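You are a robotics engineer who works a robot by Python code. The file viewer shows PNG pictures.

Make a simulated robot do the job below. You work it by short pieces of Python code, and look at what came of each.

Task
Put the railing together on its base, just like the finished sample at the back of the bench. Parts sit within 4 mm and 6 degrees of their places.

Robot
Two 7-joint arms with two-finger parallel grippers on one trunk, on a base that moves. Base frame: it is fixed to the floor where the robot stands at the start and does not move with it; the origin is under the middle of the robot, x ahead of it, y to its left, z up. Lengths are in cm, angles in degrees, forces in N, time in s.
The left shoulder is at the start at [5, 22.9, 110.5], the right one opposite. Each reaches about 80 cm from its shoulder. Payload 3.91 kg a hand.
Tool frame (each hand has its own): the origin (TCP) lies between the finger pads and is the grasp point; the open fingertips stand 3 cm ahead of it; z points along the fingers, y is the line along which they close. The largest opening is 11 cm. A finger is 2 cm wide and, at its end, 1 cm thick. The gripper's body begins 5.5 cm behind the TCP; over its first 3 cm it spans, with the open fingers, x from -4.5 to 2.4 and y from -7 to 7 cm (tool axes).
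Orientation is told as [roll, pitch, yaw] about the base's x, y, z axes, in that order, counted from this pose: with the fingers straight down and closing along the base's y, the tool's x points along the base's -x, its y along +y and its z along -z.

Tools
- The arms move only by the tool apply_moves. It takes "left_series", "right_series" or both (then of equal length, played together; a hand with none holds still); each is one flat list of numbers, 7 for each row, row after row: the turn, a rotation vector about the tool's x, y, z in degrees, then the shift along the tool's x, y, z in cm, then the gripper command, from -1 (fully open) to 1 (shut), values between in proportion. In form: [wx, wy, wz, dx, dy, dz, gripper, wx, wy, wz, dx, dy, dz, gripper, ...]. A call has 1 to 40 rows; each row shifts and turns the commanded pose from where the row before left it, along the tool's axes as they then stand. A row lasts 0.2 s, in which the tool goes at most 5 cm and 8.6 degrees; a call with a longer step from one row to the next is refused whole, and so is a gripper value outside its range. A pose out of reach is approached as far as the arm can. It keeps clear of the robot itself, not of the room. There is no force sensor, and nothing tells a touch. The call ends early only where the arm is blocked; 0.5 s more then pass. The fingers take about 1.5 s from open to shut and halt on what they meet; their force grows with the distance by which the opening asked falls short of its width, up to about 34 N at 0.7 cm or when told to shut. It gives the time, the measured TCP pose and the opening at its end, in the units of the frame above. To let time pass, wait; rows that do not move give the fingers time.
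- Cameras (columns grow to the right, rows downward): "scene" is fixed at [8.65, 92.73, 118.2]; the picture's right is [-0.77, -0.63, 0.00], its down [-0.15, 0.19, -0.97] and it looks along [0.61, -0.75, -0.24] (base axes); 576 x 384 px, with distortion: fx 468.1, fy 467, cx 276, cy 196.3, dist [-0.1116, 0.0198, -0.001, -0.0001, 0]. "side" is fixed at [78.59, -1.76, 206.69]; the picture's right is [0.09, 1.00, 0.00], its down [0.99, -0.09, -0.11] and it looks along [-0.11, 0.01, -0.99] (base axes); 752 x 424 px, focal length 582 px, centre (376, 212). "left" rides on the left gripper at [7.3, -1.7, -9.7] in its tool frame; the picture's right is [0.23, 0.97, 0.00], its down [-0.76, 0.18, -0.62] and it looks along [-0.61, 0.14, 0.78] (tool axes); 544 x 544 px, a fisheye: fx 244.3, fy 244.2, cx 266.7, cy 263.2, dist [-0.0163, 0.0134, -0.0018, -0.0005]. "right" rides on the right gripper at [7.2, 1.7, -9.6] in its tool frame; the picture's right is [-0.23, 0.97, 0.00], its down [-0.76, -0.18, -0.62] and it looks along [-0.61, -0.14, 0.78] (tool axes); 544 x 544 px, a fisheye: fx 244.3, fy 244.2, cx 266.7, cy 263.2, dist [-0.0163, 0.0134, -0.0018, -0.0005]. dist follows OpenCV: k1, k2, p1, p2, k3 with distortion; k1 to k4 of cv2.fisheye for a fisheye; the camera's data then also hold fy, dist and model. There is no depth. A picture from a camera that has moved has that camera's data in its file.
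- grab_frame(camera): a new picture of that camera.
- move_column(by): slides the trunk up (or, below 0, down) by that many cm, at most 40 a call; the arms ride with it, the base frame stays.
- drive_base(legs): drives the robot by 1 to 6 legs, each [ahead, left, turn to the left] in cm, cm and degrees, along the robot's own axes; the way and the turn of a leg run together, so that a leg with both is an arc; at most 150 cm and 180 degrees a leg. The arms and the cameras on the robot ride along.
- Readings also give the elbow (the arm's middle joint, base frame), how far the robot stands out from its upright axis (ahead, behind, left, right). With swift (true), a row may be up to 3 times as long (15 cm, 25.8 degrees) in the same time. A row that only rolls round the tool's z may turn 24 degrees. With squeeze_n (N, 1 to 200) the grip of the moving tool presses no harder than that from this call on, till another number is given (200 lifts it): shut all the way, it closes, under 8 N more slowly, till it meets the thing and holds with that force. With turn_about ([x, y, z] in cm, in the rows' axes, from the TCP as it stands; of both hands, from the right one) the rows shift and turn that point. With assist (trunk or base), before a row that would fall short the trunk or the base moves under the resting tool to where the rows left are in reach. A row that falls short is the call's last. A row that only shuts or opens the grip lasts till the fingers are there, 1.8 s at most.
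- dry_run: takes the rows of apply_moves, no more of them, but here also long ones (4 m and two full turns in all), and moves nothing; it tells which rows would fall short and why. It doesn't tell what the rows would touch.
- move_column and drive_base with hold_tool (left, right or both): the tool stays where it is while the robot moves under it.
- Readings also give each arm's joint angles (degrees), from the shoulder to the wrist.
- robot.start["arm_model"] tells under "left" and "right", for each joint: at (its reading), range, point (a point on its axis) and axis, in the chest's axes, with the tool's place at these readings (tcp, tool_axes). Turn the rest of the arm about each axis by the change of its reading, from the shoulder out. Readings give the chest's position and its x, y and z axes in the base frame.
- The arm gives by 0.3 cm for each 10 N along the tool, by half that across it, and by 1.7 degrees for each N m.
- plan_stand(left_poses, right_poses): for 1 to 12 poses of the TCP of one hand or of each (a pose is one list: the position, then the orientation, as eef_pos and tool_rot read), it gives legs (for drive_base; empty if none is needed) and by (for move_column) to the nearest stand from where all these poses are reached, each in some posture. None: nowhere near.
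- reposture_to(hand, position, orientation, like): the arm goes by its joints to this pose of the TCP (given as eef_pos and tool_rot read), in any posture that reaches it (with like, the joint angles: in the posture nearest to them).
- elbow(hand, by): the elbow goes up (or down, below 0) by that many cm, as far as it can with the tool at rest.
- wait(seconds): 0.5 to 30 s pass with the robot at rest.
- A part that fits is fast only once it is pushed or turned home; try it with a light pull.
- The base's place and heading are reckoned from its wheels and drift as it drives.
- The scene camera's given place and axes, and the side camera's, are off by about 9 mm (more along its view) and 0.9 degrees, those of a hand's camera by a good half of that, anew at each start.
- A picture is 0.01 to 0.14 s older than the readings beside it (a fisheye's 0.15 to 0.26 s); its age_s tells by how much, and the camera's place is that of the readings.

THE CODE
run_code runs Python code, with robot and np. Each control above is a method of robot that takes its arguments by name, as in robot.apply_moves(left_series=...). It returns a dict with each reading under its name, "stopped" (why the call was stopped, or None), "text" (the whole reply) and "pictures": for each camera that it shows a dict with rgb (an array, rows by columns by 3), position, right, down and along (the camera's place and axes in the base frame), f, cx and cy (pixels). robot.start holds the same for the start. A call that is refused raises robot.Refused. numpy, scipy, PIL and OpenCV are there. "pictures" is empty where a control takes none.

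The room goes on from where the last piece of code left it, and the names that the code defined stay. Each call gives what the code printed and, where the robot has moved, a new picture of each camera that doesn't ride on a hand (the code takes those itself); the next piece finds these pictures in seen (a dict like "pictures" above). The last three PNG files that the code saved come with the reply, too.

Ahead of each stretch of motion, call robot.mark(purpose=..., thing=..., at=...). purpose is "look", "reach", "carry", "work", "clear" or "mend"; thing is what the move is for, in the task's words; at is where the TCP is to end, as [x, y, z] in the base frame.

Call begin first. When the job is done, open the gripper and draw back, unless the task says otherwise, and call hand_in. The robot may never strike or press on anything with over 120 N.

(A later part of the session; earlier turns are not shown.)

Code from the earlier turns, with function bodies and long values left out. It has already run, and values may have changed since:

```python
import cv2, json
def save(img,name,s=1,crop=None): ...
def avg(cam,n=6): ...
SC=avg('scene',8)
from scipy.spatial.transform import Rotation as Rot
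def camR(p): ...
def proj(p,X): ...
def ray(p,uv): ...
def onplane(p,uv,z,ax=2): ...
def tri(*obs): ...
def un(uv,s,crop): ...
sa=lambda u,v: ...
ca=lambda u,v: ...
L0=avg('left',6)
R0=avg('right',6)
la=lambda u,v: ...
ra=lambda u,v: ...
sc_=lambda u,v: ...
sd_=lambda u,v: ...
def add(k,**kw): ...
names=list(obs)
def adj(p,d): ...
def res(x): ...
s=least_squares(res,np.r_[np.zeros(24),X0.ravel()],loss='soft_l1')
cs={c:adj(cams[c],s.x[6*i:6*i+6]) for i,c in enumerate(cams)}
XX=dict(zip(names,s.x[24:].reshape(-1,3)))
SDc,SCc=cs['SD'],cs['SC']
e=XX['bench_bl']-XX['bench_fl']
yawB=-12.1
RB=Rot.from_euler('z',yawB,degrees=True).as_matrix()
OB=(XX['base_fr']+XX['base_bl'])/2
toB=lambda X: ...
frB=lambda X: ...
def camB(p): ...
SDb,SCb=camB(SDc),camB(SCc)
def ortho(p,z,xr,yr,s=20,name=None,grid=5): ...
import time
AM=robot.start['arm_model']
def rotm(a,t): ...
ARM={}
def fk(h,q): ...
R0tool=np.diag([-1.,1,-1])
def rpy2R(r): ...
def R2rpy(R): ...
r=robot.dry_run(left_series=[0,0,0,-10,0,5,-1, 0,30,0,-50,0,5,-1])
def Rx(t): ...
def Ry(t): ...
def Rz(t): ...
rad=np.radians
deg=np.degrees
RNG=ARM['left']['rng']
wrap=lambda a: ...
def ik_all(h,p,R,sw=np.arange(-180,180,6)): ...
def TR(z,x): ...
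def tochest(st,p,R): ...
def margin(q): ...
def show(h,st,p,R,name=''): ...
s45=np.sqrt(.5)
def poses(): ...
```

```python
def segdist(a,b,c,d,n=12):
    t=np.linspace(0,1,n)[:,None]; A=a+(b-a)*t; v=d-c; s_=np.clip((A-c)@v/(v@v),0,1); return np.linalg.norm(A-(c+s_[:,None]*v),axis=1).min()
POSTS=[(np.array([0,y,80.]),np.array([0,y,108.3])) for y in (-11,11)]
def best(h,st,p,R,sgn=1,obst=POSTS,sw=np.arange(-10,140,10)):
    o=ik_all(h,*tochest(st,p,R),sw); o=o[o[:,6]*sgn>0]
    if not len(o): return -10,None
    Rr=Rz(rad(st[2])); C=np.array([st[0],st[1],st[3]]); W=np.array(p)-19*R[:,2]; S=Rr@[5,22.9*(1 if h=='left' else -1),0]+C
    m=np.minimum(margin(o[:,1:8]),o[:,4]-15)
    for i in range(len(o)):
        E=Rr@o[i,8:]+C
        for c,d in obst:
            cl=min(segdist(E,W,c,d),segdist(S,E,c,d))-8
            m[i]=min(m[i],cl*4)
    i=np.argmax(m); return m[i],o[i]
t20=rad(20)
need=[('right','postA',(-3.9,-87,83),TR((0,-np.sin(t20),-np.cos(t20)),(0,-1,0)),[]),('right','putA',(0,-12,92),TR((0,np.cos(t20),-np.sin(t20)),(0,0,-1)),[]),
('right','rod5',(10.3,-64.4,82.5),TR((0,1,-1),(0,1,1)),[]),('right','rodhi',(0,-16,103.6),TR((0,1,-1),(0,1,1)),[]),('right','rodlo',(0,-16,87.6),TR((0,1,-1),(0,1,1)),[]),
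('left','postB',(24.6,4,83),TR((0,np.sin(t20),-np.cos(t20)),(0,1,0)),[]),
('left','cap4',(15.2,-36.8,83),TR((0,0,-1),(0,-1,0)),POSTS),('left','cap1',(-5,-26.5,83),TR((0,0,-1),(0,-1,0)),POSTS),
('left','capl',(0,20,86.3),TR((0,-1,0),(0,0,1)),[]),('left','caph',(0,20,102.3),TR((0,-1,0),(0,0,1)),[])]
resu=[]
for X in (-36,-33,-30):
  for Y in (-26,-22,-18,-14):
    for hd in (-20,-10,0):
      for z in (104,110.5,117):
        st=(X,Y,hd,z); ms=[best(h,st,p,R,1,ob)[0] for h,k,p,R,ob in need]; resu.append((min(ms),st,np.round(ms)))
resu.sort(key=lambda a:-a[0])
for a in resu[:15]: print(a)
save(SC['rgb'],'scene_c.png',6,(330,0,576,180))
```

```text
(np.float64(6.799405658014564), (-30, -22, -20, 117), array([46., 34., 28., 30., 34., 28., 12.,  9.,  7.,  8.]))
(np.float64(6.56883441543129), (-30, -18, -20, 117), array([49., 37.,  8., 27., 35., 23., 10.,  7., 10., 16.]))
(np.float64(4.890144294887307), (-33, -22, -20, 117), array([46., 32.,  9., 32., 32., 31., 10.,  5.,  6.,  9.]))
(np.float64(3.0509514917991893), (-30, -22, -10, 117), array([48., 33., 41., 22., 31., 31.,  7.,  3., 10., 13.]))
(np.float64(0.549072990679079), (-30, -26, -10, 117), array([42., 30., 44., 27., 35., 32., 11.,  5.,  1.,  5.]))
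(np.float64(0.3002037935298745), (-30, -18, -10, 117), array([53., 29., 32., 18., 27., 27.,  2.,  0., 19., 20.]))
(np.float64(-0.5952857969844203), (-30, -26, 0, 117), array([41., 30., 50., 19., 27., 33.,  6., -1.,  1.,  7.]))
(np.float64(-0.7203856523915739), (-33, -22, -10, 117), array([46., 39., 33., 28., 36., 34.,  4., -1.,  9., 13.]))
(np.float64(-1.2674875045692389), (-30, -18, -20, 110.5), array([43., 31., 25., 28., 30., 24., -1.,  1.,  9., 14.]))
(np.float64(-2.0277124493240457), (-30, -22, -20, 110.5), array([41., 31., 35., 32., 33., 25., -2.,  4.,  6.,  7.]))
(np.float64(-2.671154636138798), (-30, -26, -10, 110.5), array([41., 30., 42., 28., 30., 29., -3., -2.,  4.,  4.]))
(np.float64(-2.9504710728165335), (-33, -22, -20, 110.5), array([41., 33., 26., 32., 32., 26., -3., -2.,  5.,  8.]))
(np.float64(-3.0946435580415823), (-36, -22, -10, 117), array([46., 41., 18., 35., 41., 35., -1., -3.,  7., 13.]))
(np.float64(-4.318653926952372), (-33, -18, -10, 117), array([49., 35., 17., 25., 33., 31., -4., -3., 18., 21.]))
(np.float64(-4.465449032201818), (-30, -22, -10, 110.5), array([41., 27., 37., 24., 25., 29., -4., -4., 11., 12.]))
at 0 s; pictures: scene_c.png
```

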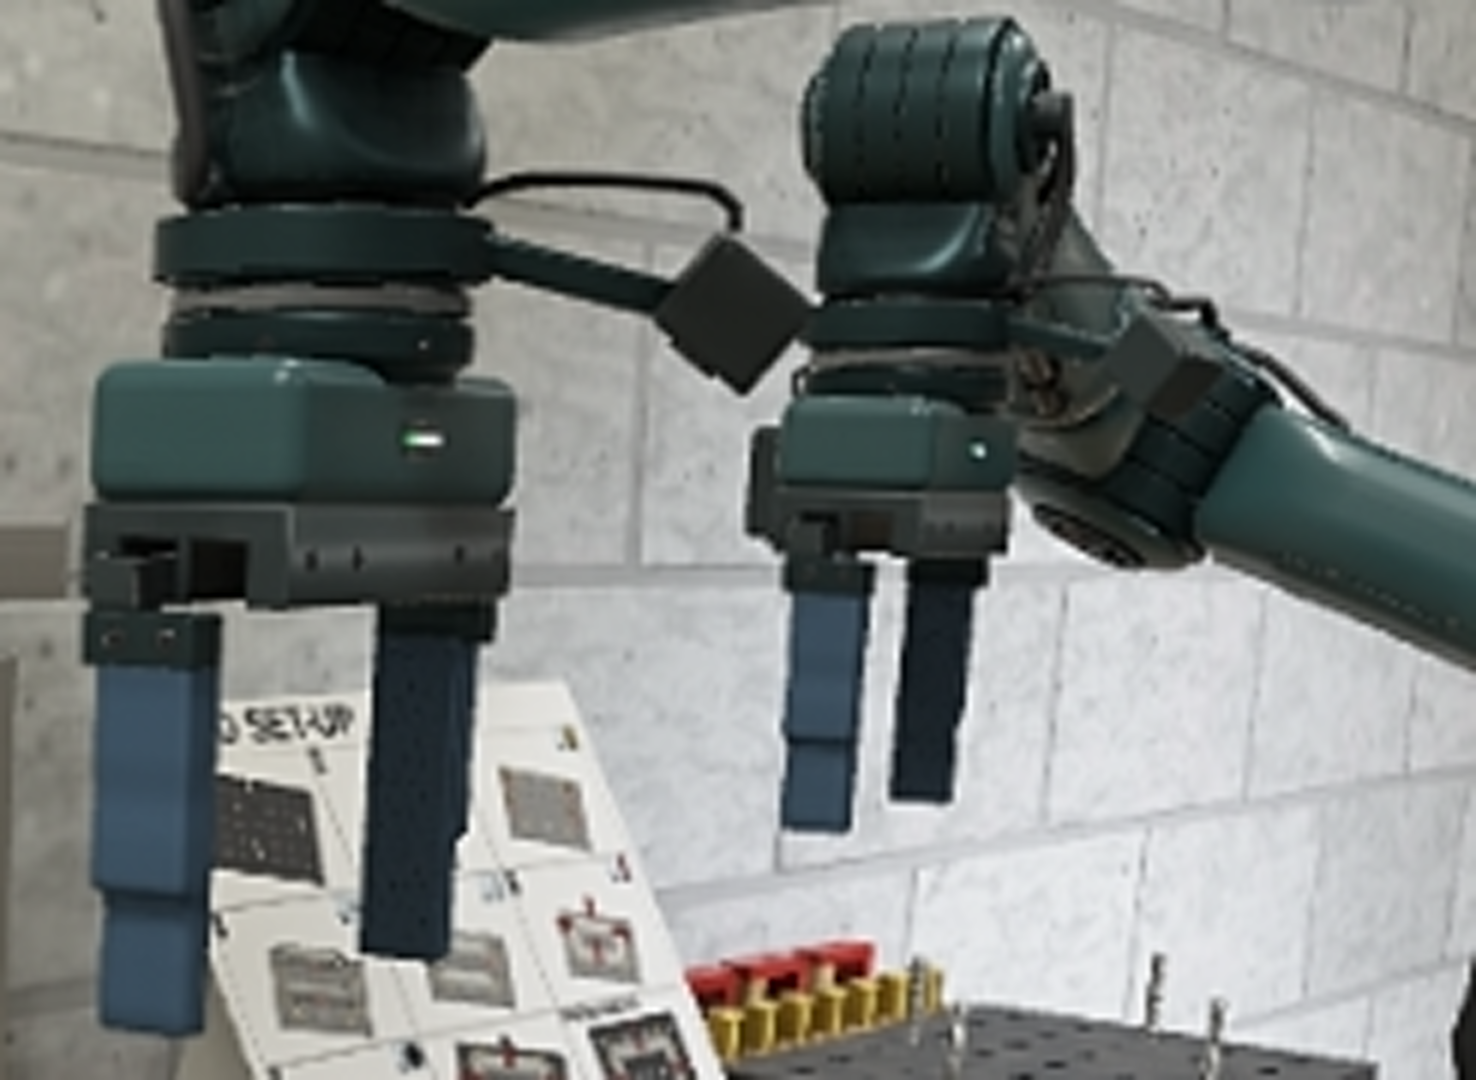

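```python
CAPS=[(-5.05,-26.47),(-4.48,-31.9),(7.5,-31.69),(15.21,-36.78),(20.26,-65.93)]
def cappick(th,phi,upper):
    d=np.array([np.cos(rad(phi)),np.sin(rad(phi)),0]); z=np.sin(rad(th))*d+[0,0,-np.cos(rad(th))]
    x=np.cos(rad(th))*d+[0,0,np.sin(rad(th))]; return TR(z,x if upper else -x)
def capins(th,roll,upper):
    z=np.array([0,-np.cos(rad(th)),-np.sin(rad(th))]); x=np.array([0,np.sin(rad(th)),-np.cos(rad(th))])
    return Ry(rad(-roll))@TR(z,x if upper else -x)
resu=[]; t0=time.time()
sw=np.arange(0,140,15)
for X in (-42,-38,-34):
  for Y in (-30,-26,-22,-18):
    for hd in (-15,0):
      for z in (110.5,118):
        st=(X,Y,hd,z); base=[best(h,st,p,R,1,ob,sw)[0] for h,k,p,R,ob in need[2:5]]
        if min(base)<8: continue
        for th in (30,45):
            ms=[]
            for c in CAPS[:4]:
                ms.append(max(best('left',st,np.array([*c,80.5])-2*cappick(th,phi,th>30)[:,2],cappick(th,phi,th>30),1,POSTS,sw)[0] for phi in (0,-30,-60)))
            for zz in (86.3,102.3):
                R=capins(th,0,th>30); ms.append(best('left',st,np.array([0,18,zz])-2*R[:,2],R,1,[],sw)[0])
            resu.append((round(min(ms+base)),st,th,np.round(base),np.round(ms)))
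resu.sort(key=lambda a:-a[0])
for a in resu[:15]: print(a)
print(time.time()-t0)
```

```text
(14, (-38, -30, -15, 118), 45, array([20., 21., 20.]), array([14., 22., 17., 15., 38., 28.]))
(14, (-34, -26, -15, 118), 45, array([30., 30., 29.]), array([18., 17., 22., 14., 41., 25.]))
(12, (-34, -30, -15, 118), 45, array([39., 22., 22.]), array([12., 18., 20., 17., 40., 25.]))
(9, (-38, -26, -15, 110.5), 45, array([24., 27., 28.]), array([ 9., 11., 17., 10., 37., 24.]))
(9, (-34, -30, 0, 118), 45, array([51., 32., 39.]), array([18., 25., 17.,  9., 31., 31.]))
(9, (-34, -26, 0, 118), 45, array([45., 26., 35.]), array([24., 23., 16.,  9., 38., 34.]))
(9, (-34, -22, -15, 118), 30, array([15., 35., 37.]), array([10., 10.,  9.,  9., 30., 28.]))
(9, (-34, -22, -15, 118), 45, array([15., 35., 37.]), array([16., 16., 18.,  9., 40., 26.]))
(8, (-42, -30, 0, 110.5), 45, array([41., 37., 37.]), array([15., 19., 11.,  8., 24., 18.]))
(8, (-38, -30, 0, 118), 30, array([46., 39., 38.]), array([12., 14.,  8.,  9., 19., 16.]))
(8, (-34, -30, 0, 118), 30, array([51., 32., 39.]), array([12., 10.,  8.,  9., 21., 19.]))
(8, (-34, -26, -15, 118), 30, array([30., 30., 29.]), array([12., 13.,  8.,  8., 19., 24.]))
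(7, (-42, -30, 0, 118), 45, array([30., 38., 36.]), array([19., 20., 12.,  7., 31., 22.]))
(7, (-42, -26, 0, 118), 30, array([18., 43., 43.]), array([13., 16.,  9.,  7., 23., 18.]))
(7, (-38, -30, 0, 118), 45, array([46., 39., 38.]), array([20., 22., 14.,  7., 30., 28.]))
5.1516852378845215
at 0 s; pictures: none, as the robot has not moved
```

```python
c30,s30=np.cos(rad(30)),.5
need2=[('right','postA',(-3.9,-85,82),TR((0,-s30,-c30),(0,-1,0)),[]),('right','putA',(0,-11.5,93),TR((0,c30,-s30),(0,0,-1)),[]),
('left','postB',(24.6,3,82),TR((0,s30,-c30),(0,1,0)),[]),('left','putB',(0,11.5,93),TR((0,-c30,-s30),(0,0,-1)),[])]+need[2:5]
resu=[]
for X in (-38,-35,-32):
  for Y in (-44,-41,-38,-35,-32):
    for hd in (-10,0,10):
      for z in (110.5,116):
        st=(X,Y,hd,z); base=[best(h,st,p,R,1,ob,sw)[0] for h,k,p,R,ob in need2]
        if min(base)<5: continue
        th=45; ms=[]
        for c in CAPS:
            ms.append(max(best('left',st,np.array([*c,80.5])-2*cappick(th,phi,th>30)[:,2],cappick(th,phi,th>30),1,POSTS,sw)[0] for phi in (0,-20,-40)))
        for zz in (86.3,102.3):
            R=capins(th,0,th>30); ms.append(best('left',st,np.array([0,20,zz])-2*R[:,2],R,1,POSTS,sw)[0])
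        resu.append((round(min(ms+base)),round(min(ms[:4]+ms[5:]+base)),st,np.round(base),np.round(ms)))
resu.sort(key=lambda a:-a[0])
for a in resu[:8]: print(a)
resu.sort(key=lambda a:-a[1])
for a in resu[:8]: print(a)
```

```text
(4, 4, (-38, -38, -10, 116), array([31.,  9., 33., 20., 48., 12., 11.]), array([ 4., 10.,  9.,  9.,  8.,  6.,  5.]))
(4, 4, (-32, -35, -10, 116), array([30., 11., 32., 29., 50., 19., 19.]), array([ 4., 11., 17., 15.,  6., 27., 16.]))
(3, 5, (-35, -35, -10, 116), array([33., 13., 33., 28., 47., 18., 18.]), array([ 5., 12., 14., 13.,  3., 25., 15.]))
(2, 2, (-35, -38, -10, 116), array([31., 10., 35., 22., 51., 13., 13.]), array([ 2.,  8., 11., 10., 12., 16.,  8.]))
(1, 1, (-32, -38, -10, 116), array([27.,  9., 34., 23., 53., 13., 14.]), array([ 1.,  7., 14., 12., 13., 19., 10.]))
(-10, -10, (-38, -41, 0, 110.5), array([23., 10., 15., 10., 53., 18., 18.]), array([-10.,   4.,  13.,  10.,   2., -10., -10.]))
(-10, -10, (-38, -38, -10, 110.5), array([28.,  9., 32., 18., 47., 12., 12.]), array([-10.,   2.,  10.,   8.,  12.,   9., -10.]))
(-10, -10, (-38, -38, 0, 110.5), array([24., 15., 19., 14., 49., 24., 24.]), array([  1.,   8.,  12.,   9., -10.,   8., -10.]))
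(-10, 11, (-38, -32, -10, 116), array([36., 19., 34., 33., 39., 23., 22.]), array([ 11.,  18.,  14.,  13., -10.,  27.,  19.]))
(-10, 11, (-32, -32, 0, 116), array([28., 21., 32., 36., 55., 31., 35.]), array([ 11.,  19.,  17.,  12., -10.,  25.,  23.]))
(-10, 10, (-35, -32, 0, 116), array([30., 28., 33., 29., 52., 35., 35.]), array([ 13.,  21.,  14.,  10., -10.,  25.,  21.]))
(-10, 10, (-32, -35, 10, 116), array([20., 18., 26., 24., 49., 28., 34.]), array([ 11.,  18.,  12.,  10., -10.,  22.,  15.]))
(-10, 9, (-38, -35, 0, 116), array([32., 18.,  9., 22., 49., 30., 29.]), array([ 12.,  19.,  10.,  10., -10.,  18.,  12.]))
(-10, 9, (-35, -35, 0, 116), array([29., 22., 32., 23., 50., 30., 29.]), array([  9.,  16.,  12.,  12., -10.,  21.,  15.]))
(-10, 9, (-35, -32, -10, 116), array([33., 16., 32., 34., 45., 24., 24.]), array([  9.,  17.,  16.,  15., -10.,  31.,  21.]))
(-10, 8, (-38, -32, 0, 116), array([32., 23., 12., 28., 50., 35., 34.]), array([ 15.,  21.,  13.,   8., -10.,  26.,  19.]))
at 0 s; pictures: none, as the robot has not moved
```

```python
ST={}
def upd(r):
    for k,v in r.items():
        if k not in('pictures','text'): ST[k]=v
    if r.get('stopped'): print('STOPPED',r['stopped'])
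    return r
upd(robot.start)
def poseF(h): return np.array(ST[h+'_eef_pos'],float),rpy2R(ST[h+'_tool_rot'])
def poseB(h):
    p,R=poseF(h); return toB(p),RB.T@R
def stand():
    x,y,hd=ST['robot x, y, heading']; p=toB([x,y,0]); return (p[0],p[1],hd-deg(np.arctan2(RB[1,0],RB[0,0])),ST['chest position'][2])
def leg_to(X,Y,hd):
    s0=stand(); d=Rz(rad(-s0[2]))@np.array([X-s0[0],Y-s0[1],0]); th=hd-s0[2]
    d=Rz(rad(-th/2))@d/np.sinc(rad(th/2)/np.pi); return [float(d[0]),float(d[1]),float(th)]
def status(hs=('left','right')):
    for h in hs:
        p,R=poseB(h); print(h,p,'z',R[:,2].round(3).tolist(),'x',R[:,0].round(3).tolist(),'w',ST[h+'_gripper_width'],'q',np.round(ST[h+'_joint angles']).astype(int).tolist(),'elb',toB(ST[h+'_elbow']).round(0))
    print('stand',np.array(stand()),'t',ST['time'])
print(stand(),leg_to(-34,-28,0))
robot.mark(purpose='reach',thing='collars of the railing',at=[float(v) for v in frB([1.3,-30,116.3])])
r=upd(robot.move_column(by=5.5))
r=upd(robot.drive_base(legs=[leg_to(-34,-28,0)])); print(r['text'])
status()
L1=avg('left',4); R1=avg('right',4)
print(L1['position'],R1['position'])
save(np.hstack([L1['rgb'],R1['rgb']]),'hands.png',1.7)
```

```text
(np.float64(-59.59955789161677), np.float64(-51.742337393434696), np.float64(12.1), 110.56) [28.011354982895433, 20.950912023333174, -12.1]
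time: 3.8
left_eef_pos: [74.04, 47.65, 115.83]
left_tool_rot: [0.0, 0.0, -12.0]
left_gripper_width: 10.98
left_joint angles: [-5.0, 123.4, 18.1, 107.0, 125.1, -90.4, 24.1]
left_elbow: [49.0, 64.07, 133.41]
right_eef_pos: [64.56, 9.09, 116.29]
right_tool_rot: [0.1, -0.1, -12.2]
right_gripper_width: 10.99
right_joint angles: [108.5, 17.9, -74.0, 102.1, -67.3, 106.5, -89.9]
right_elbow: [56.8, -18.3, 126.01]
trunk travel left (down, up): [-38.0, 12.3]
robot x, y, heading: [30.82, 18.5, -12.0]
stands out: [41.0, 29.5, 55.7, 36.5]
chest position: [30.54, 18.39, 115.99]
chest axes: [[0.978, -0.2085, 0.0004], [0.2085, 0.978, 0.0004], [-0.0005, -0.0003, 1.0]]
left [  2.87  10.31 115.83] z [0.0, 0.0, -1.0] x [-1.0, -0.002, 0.0] w 10.98 q [-5, 123, 18, 107, 125, -90, 24] elb [-25.  21. 133.]
right [  1.68 -29.38 116.29] z [0.002, 0.002, -1.0] x [-1.0, 0.002, -0.002] w 10.99 q [108, 18, -74, 102, -67, 106, -90] elb [ -0. -58. 126.]
stand [-33.28 -27.25   0.1  115.99] t 3.8
[ 66.57  47.57 125.42] [ 57.85  12.34 125.96]
at 4 s; pictures: scene, side, hands.png
```

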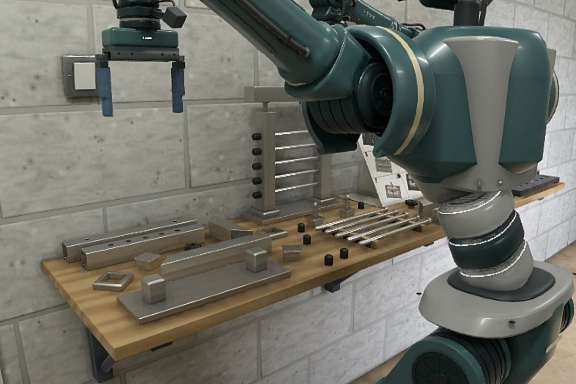

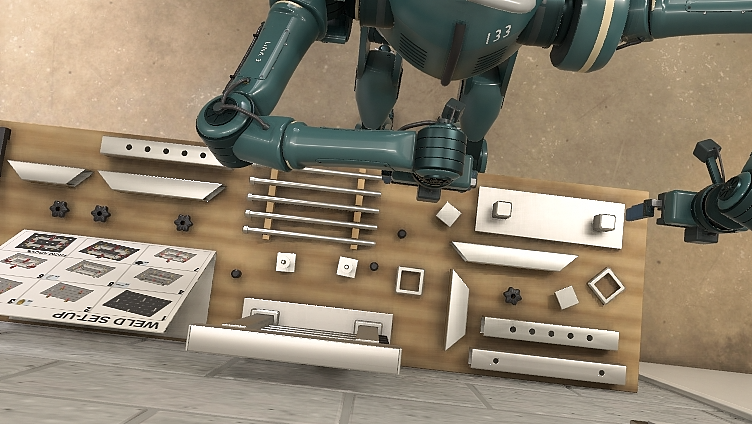

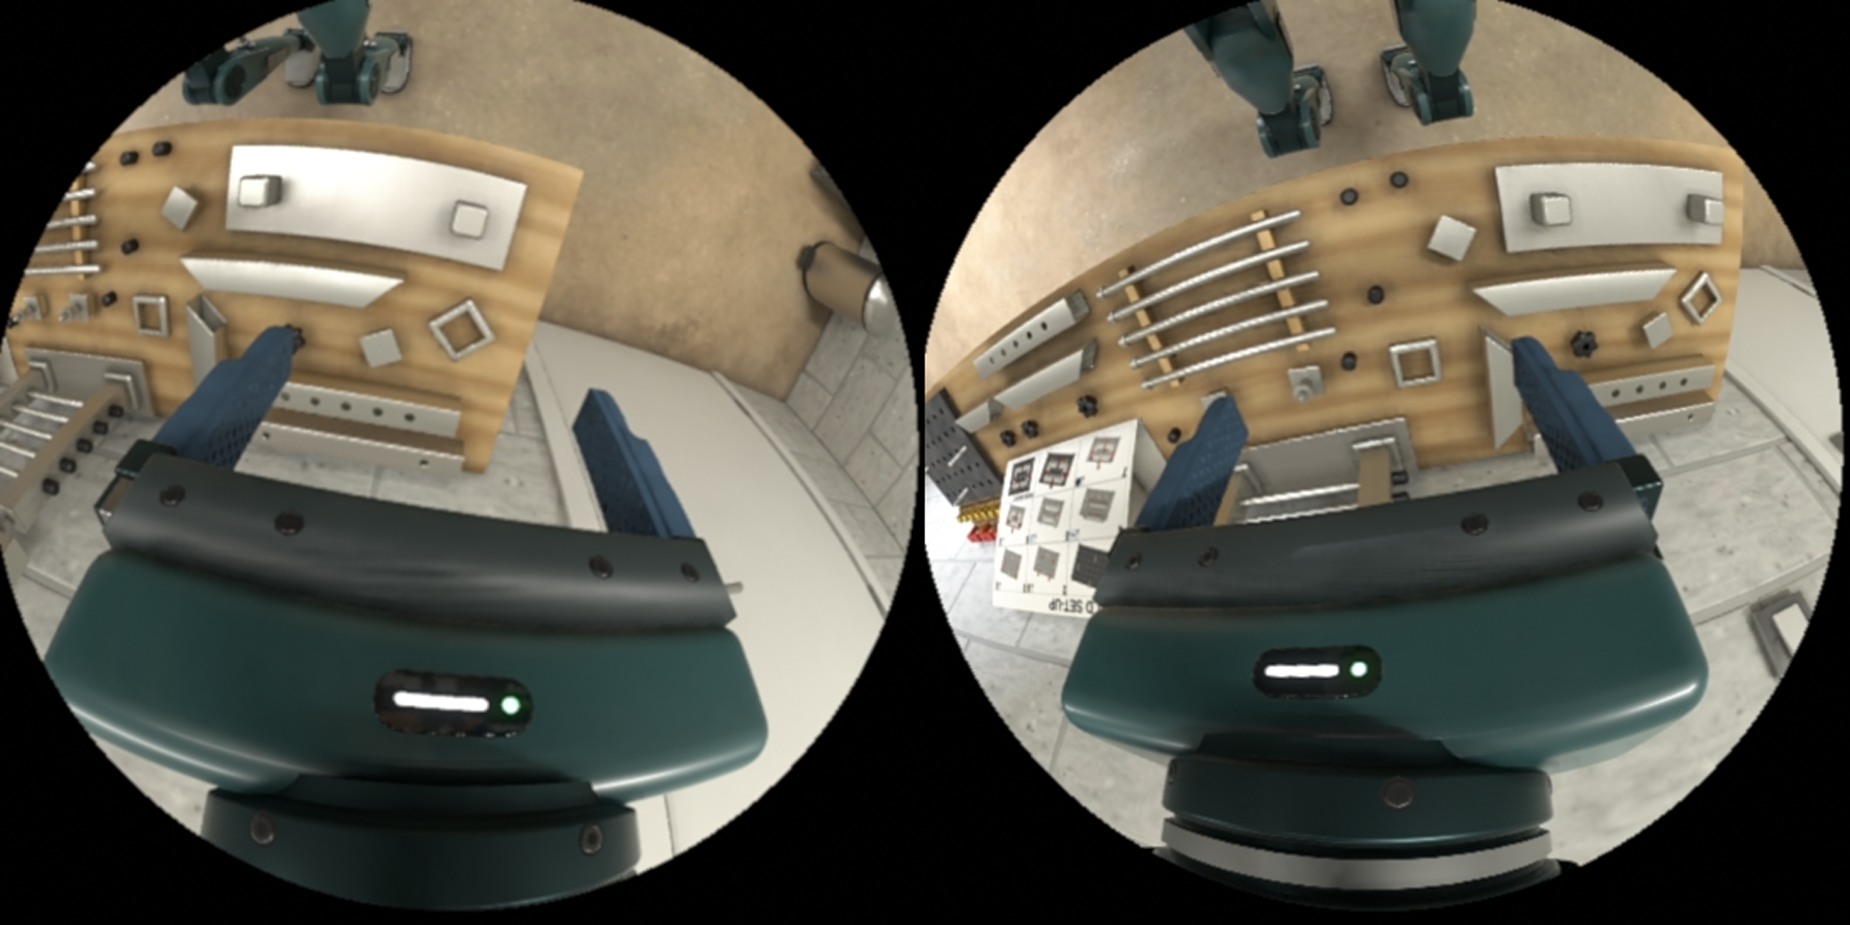

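```python
HE={'left':s.x[12:18].copy()*0,'right':s.x[18:24].copy()*0}
def hb(p,h): return camB(adj(p,HE[h]))
def blob(p,X,rad_px=8,dark=True):
    uv=proj(p,X)[0]; g=p['rgb'].astype(float).max(2)
    for it in range(3):
        x0,y0=int(round(uv[0])),int(round(uv[1])); w=g[y0-rad_px:y0+rad_px+1,x0-rad_px:x0+rad_px+1]
        if w.shape!=(2*rad_px+1,)*2: return None
        lo=np.percentile(w,3); hi=np.percentile(w,70); m=np.clip((lo+.65*(hi-lo)-w)/(.3*(hi-lo)+1e-6),0,1)
        yy,xx=np.mgrid[-rad_px:rad_px+1,-rad_px:rad_px+1]; m*=(xx**2+yy**2<=rad_px**2); uv=np.array([x0+(m*xx).sum()/m.sum(),y0+(m*yy).sum()/m.sum()])
    return uv
for h,p in (('left',L1),('right',R1)):
    pb=hb(p,h)
    for c in CAPS[:4]:
        uv=blob(pb,[*c,80.2],9); print(h,c,onplane(pb,uv,80.2)[:2]-c)
    for k in ('h1','h5'):
        X=toB(XX[k]); uv=blob(pb,X,4); print(h,k,(onplane(pb,uv,83.15)-X)[:2])
GW={'left':11.,'right':11.}
def g_of(w): return float(np.clip(1-2*w/11,-1,1))
def build(p0,R0,w0,wps,v,om,rnd):
    """dense path through waypoints (p,R,w); returns arrays and cost"""
    P=[p0];Q=[Rot.from_matrix(R0)];Wd=[w0];C=[0.]
    for wp in wps:
        p,R,w=wp[:3]; vv=wp[3] if len(wp)>3 else v
        p=np.array(p,float); pa,Qa,wa,ca_=P[-1],Q[-1],Wd[-1],C[-1]
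        Qb=Qa if R is None else Rot.from_matrix(R); w=wa if w is None else w
        rv=(Qa.inv()*Qb).as_rotvec(); c=max(np.linalg.norm(p-pa)/vv,deg(np.linalg.norm(rv))/om,1e-3)
        n=max(2,int(np.ceil(c*8)))
        for t in np.linspace(0,1,n+1)[1:]:
            P.append(pa+(p-pa)*t); Q.append(Qa*Rot.from_rotvec(rv*t)); Wd.append(wa+(w-wa)*t); C.append(ca_+c*t)
    return np.array(P),Rot.concatenate(Q),np.array(Wd),np.array(C)
from scipy.spatial.transform import Slerp
def sample(path,n,rnd):
    P,Q,Wd,C=path; T=C[-1]
    # eased progress: short ramps at both ends
    k=np.arange(n)+.5; ramp=min(2.5,n/2); sp=np.minimum(1,np.minimum(k,n-k)/ramp); cc=np.r_[0,np.cumsum(sp)]/sp.sum()*T
    sl=Slerp(C,Q); out=[]
    for c in cc:
        hw=min(rnd,c,T-c); cs_=np.clip(c+np.linspace(-hw,hw,9),0,T)
        p=np.array([np.interp(cs_,C,P[:,i]).mean() for i in range(3)]); out.append((p,sl(cs_).mean().as_matrix(),float(np.interp(c,C,Wd))))
    return out
def rows_of(S):
    rows=[]
    for (pa,Ra,_),(pb,Rb,w) in zip(S[:-1],S[1:]):
        rows.append(list(deg(Rot.from_matrix(Ra.T@Rb).as_rotvec()))+list(Ra.T@(pb-pa))+[g_of(w)])
    return rows
START={}
def plan(v=4.,om=7.5,rnd=1.2,**hands):
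    paths={h:build(*START.get(h,poseB(h)),GW[h],w,v,om,rnd) for h,w in hands.items()}
    T=max(p[3][-1] for p in paths.values()); n=int(np.ceil(T+min(2.5,T))); n=max(n,1)
    return {h:sample(p,n,rnd) for h,p in paths.items()}
def dry(**kw):
    S=plan(**kw); a={}
    for h,s_ in S.items():
        if len(s_)>41: s_=[s_[i] for i in np.round(np.linspace(0,len(s_)-1,41)).astype(int)]
        a[h+'_series']=[float(x) for r in rows_of(s_) for x in r]
    r=robot.dry_run(**a); print('dry',len(s_)-1,r['text']); return r
def move(extra={},**kw):
    S=plan(**kw); RW={h:rows_of(s_) for h,s_ in S.items()}; n=len(next(iter(RW.values())))
    for i in range(0,n,40):
        r=upd(robot.apply_moves(**{h+'_series':[float(x) for r in rw[i:i+40] for x in r] for h,rw in RW.items()},**extra))
        if r.get('stopped') or 'short' in r['text']: print(r['text']); break
    for h,s_ in S.items():
        GW[h]=s_[-1][2]; p,R=poseB(h); print(h,'rows',n,'err',p-s_[-1][0],deg(Rot.from_matrix(R@s_[-1][1].T).as_rotvec()))
    START.clear(); return r
def mark(purpose,thing,p): robot.mark(purpose=purpose,thing=thing,at=[round(float(x),1) for x in frB(p)])
def down(yaw): return TR((0,0,-1),(np.cos(rad(yaw)),np.sin(rad(yaw)),0))   # yaw = direction of the camera side
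dry(left=[((13.3,12.7,90),down(135),8.5)],right=[((17.3,-28.8,90),down(-90),8.5)])
dry(left=[((13.3,12.7,90),down(135),8.5),((13.3,12.7,82),None,None),((13.3,12.7,90),None,None),((0,11,90),down(90),None),((0,11,83),None,None),((0,11,92),None,None),((24.6,3,90),TR((0,s30,-c30),(0,1,0)),None),((24.6,3,82),None,None)])
```

```text
left (-5.05, -26.47) [0.34 0.43]
left (-4.48, -31.9) [0.5  0.41]
left (7.5, -31.69) [0.31 0.37]
left (15.21, -36.78) [ 0.62 -0.51]
left h1 [0.43 0.25]
left h5 [ 0.36 -0.17]
right (-5.05, -26.47) [0.95 0.7 ]
right (-4.48, -31.9) [1.02 0.68]
right (7.5, -31.69) [0.71 0.54]
right (15.21, -36.78) [0.59 0.47]
right h1 [1.2  0.17]
right h5 [ 0.3  -0.29]
dry 15 right hand would fall short: row 11, 12, 13, 14, 15 (row 11: joint 7 at its end (1 is at the shoulder); short by 1.8 cm and 5.0 degrees; another posture of the arm reaches the last pose; with assist the robot looks for a place from which the rows are in reach)
dry 32 left hand would fall short: row 28, 29, 30, 31, 32 (row 28: joint 1, 2 at its end (1 is at the shoulder); short by 4.1 cm and 5.0 degrees; another posture of the arm reaches the last pose; with assist the robot looks for a place from which the rows are in reach)
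at 4 s; pictures: scene, side
```

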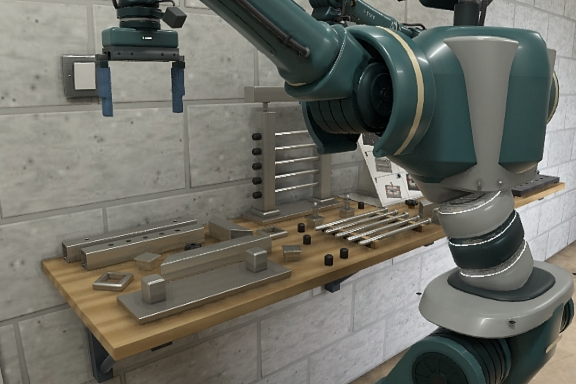

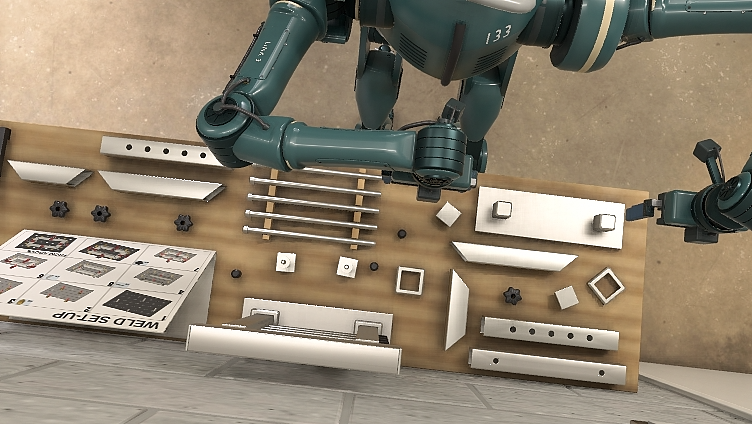

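```python
def chestT():
    A=np.array(ST['chest axes']).T; u,_,vt=np.linalg.svd(A); return toB(ST['chest position']),RB.T@(u@vt)
def sols(h,p,R,sgn,sw=np.arange(0,140,10)):
    C,A=chestT(); o=ik_all(h,A.T@(np.array(p)-C),A.T@R,sw); return o[o[:,6]*sgn>0]
def fkB(h,q):
    C,A=chestT(); p,R,Ps,_=fk(h,q); return A@p+C,A@R,Ps@A.T+C
o=sols('left',(13.5,13,91),down(135),-1); print(o[:,:8].round(0))
q0=np.array(ST['left_joint angles']); q1=o[np.argmin(np.abs(o[:,0]-90)+1000*(o[:,2]>90)),1:8]
for t in np.linspace(0,1,9):
    p,R,Ps=fkB('left',q0+(q1-q0)*t); print(p.round(1),R[:,2].round(2),Ps[3].round(0))
for h in ('left','right'):
    p,R,_=fkB(h,ST[h+'_joint angles']); print(h,p-poseB(h)[0],deg(Rot.from_matrix(R@poseB(h)[1].T).as_rotvec()))
```

```text
[[  50.   37.   48.  -19.   90.   55. -112.  -31.]
 [  60.   41.   54.  -30.   90.   63. -105.  -27.]
 [  70.   49.   60.  -44.   90.   71.  -99.  -25.]
 [  80.   61.   64.  -61.   90.   78.  -92.  -23.]
 [  90.   76.   66.  -83.   90.   85.  -85.  -21.]
 [ 100.   94.   66. -106.   90.   92.  -78.  -21.]
 [ 110.  108.   63. -126.   90.   99.  -70.  -22.]
 [ 120.  118.   58. -142.   90.  106.  -63.  -24.]
 [ 120.  -62.  122.   38.   90.  106.  -63.  -24.]
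 [ 130.  -55.  128.   26.   90.  115.  -57.  -26.]]
[  2.9  10.3 115.7] [ 0.  0. -1.] [-25.  21. 133.]
[  2.4  15.9 113.7] [ 0.05 -0.05 -1.  ] [-28.  23. 130.]
[  1.9  19.8 110.2] [ 0.08 -0.1  -0.99] [-29.  25. 126.]
[  2.1  21.7 105.9] [ 0.08 -0.15 -0.99] [-29.  26. 122.]
[  3.2  21.8 101.3] [ 0.07 -0.19 -0.98] [-28.  26. 118.]
[ 5.2 20.4 97.2] [ 0.05 -0.2  -0.98] [-26.  26. 115.]
[ 7.6 18.  93.9] [ 0.02 -0.18 -0.98] [-22.  26. 113.]
[10.5 15.3 91.8] [-0.   -0.11 -0.99] [-19.  25. 112.]
[13.5 13.  91. ] [-0.  0. -1.] [-15.  23. 113.]
left [ 0.05  0.03 -0.09] [ 0.06 -0.07  0.02]
right [-0.03 -0.05  0.05] [-0.08  0.09  0.12]
at 4 s; pictures: none, as the robot has not moved
```

```python
PIC={}; STN=1
def snap(h,name,n=3):
    p=avg(h,n); p['hand']=h; p['stn']=STN; p['ST']=dict(ST); PIC[name]=p; return p
for n_,p,h in (('L1',L1,'left'),('R1',R1,'right')):
    p['hand']=h;p['stn']=1;p['ST']=dict(ST);PIC[n_]=p
for n_,p,h in (('L0',L0,'left'),('R0',R0,'right')):
    p['hand']=h;p['stn']=0;p['ST']={k:v for k,v in robot.start.items() if k!='pictures'};PIC[n_]=p
RB0,OB0=RB.copy(),OB.copy()
OB=OB+RB@np.array([.5,.4,0])
def repost(h,p,R,like):
    r=upd(robot.reposture_to(hand=h,position=[float(x) for x in frB(p)],orientation=[float(x) for x in R2rpy(RB@R)],like=[float(x) for x in like]))
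    pp,RR=poseB(h); print(h,'err',pp-p,deg(Rot.from_matrix(RR@R.T).as_rotvec())); return r
mark('reach','left collar',(13.3,12.7,91))
r=repost('left',np.array([13.3,12.7,91]),down(135),q1)
mark('reach','right collar',(17.0,-28.8,91))
r=move(right=[((17.0,-28.8,91),down(90),8.5)])
status()
L2=snap('left','L2'); R2=snap('right','R2')
save(np.hstack([L2['rgb'][:340],R2['rgb'][:340]]),'hands.png',1.8)
```

```text
left err [ 0.02 -0.01 -0.07] [ 0.14 -0.   -0.  ]
right rows 15 err [-0.2   0.04 -0.06] [ 0.  -0.   0.2]
left [13.31 12.74 90.92] z [0.001, 0.004, -1.0] x [-0.708, 0.706, 0.002] w 10.98 q [75, 66, -81, 90, 84, -86, -22] elb [-15.  23. 113.]
right [ 16.8  -28.76  90.94] z [0.0, 0.0, -1.0] x [-0.003, 1.0, 0.0] w 8.55 q [91, 10, -103, 74, -85, 78, -27] elb [  2. -54. 116.]
stand [-33.73 -27.62   0.1  115.88] t 10.7
at 11 s; pictures: scene, side, hands.png
```

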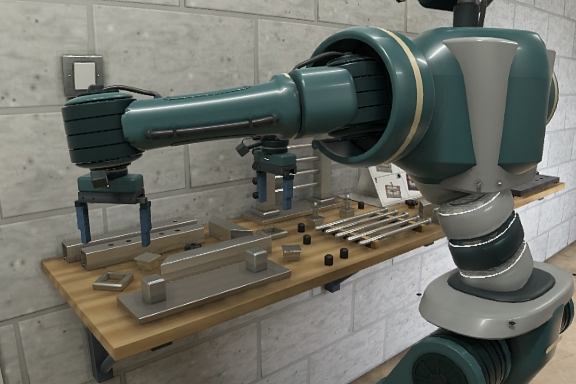

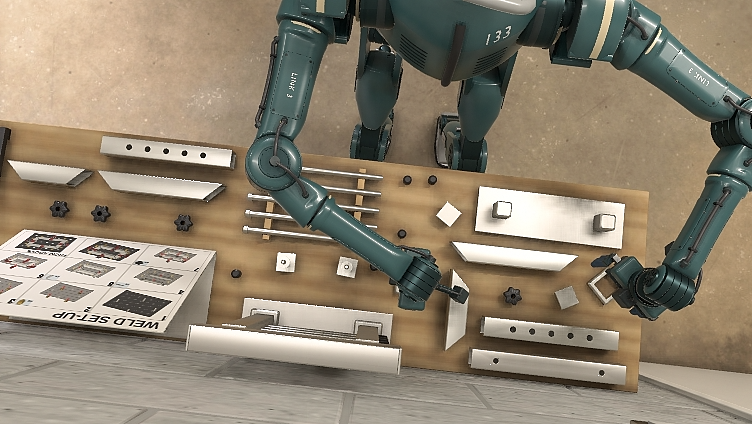

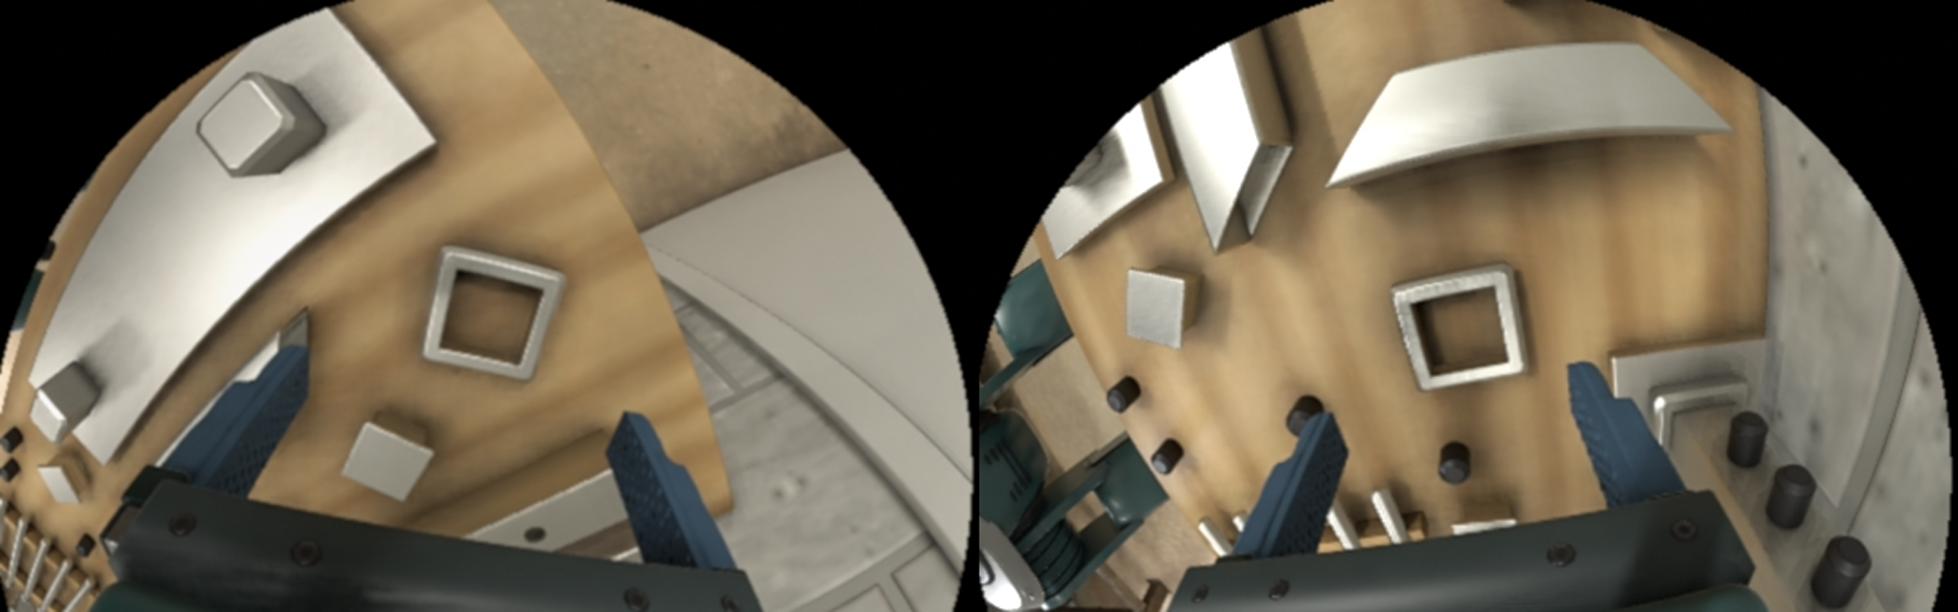

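```python
def zoom(p,X,half=45,s=8,lines=None,gam=1.0):
    uv=proj(p,X)[0] if len(X)==3 else np.array(X); x0,y0=int(uv[0])-half,int(uv[1])-half
    M=np.array([[1/s,0,x0-.5+.5/s],[0,1/s,y0-.5+.5/s]]); im=cv2.warpAffine(p['rgb'],M,(2*half*s,2*half*s),flags=cv2.INTER_CUBIC|cv2.WARP_INVERSE_MAP)
    if gam!=1: im=(255*(im/255.)**gam).astype(np.uint8)
    for L,col in (lines or []):
        q=(proj(p,L)-[x0,y0]+.5)*s-.5
        if np.abs(q).max()<2e4: cv2.polylines(im,[np.round(q*16).astype(np.int32)],False,col,1,cv2.LINE_AA,4)
    cv2.putText(im,'%d,%d x%d'%(x0,y0,s),(3,14),0,.5,(255,255,0),1)
    return im
a=hb(L2,'left'); b=hb(R2,'right')
save(np.hstack([zoom(a,(13.3,12.7,80),48,6),zoom(b,(17.3,-28.8,80),48,6),zoom(a,(0,11,82.5),48,6)]),'z.png')
```

```text
at 11 s; pictures: z.png
```

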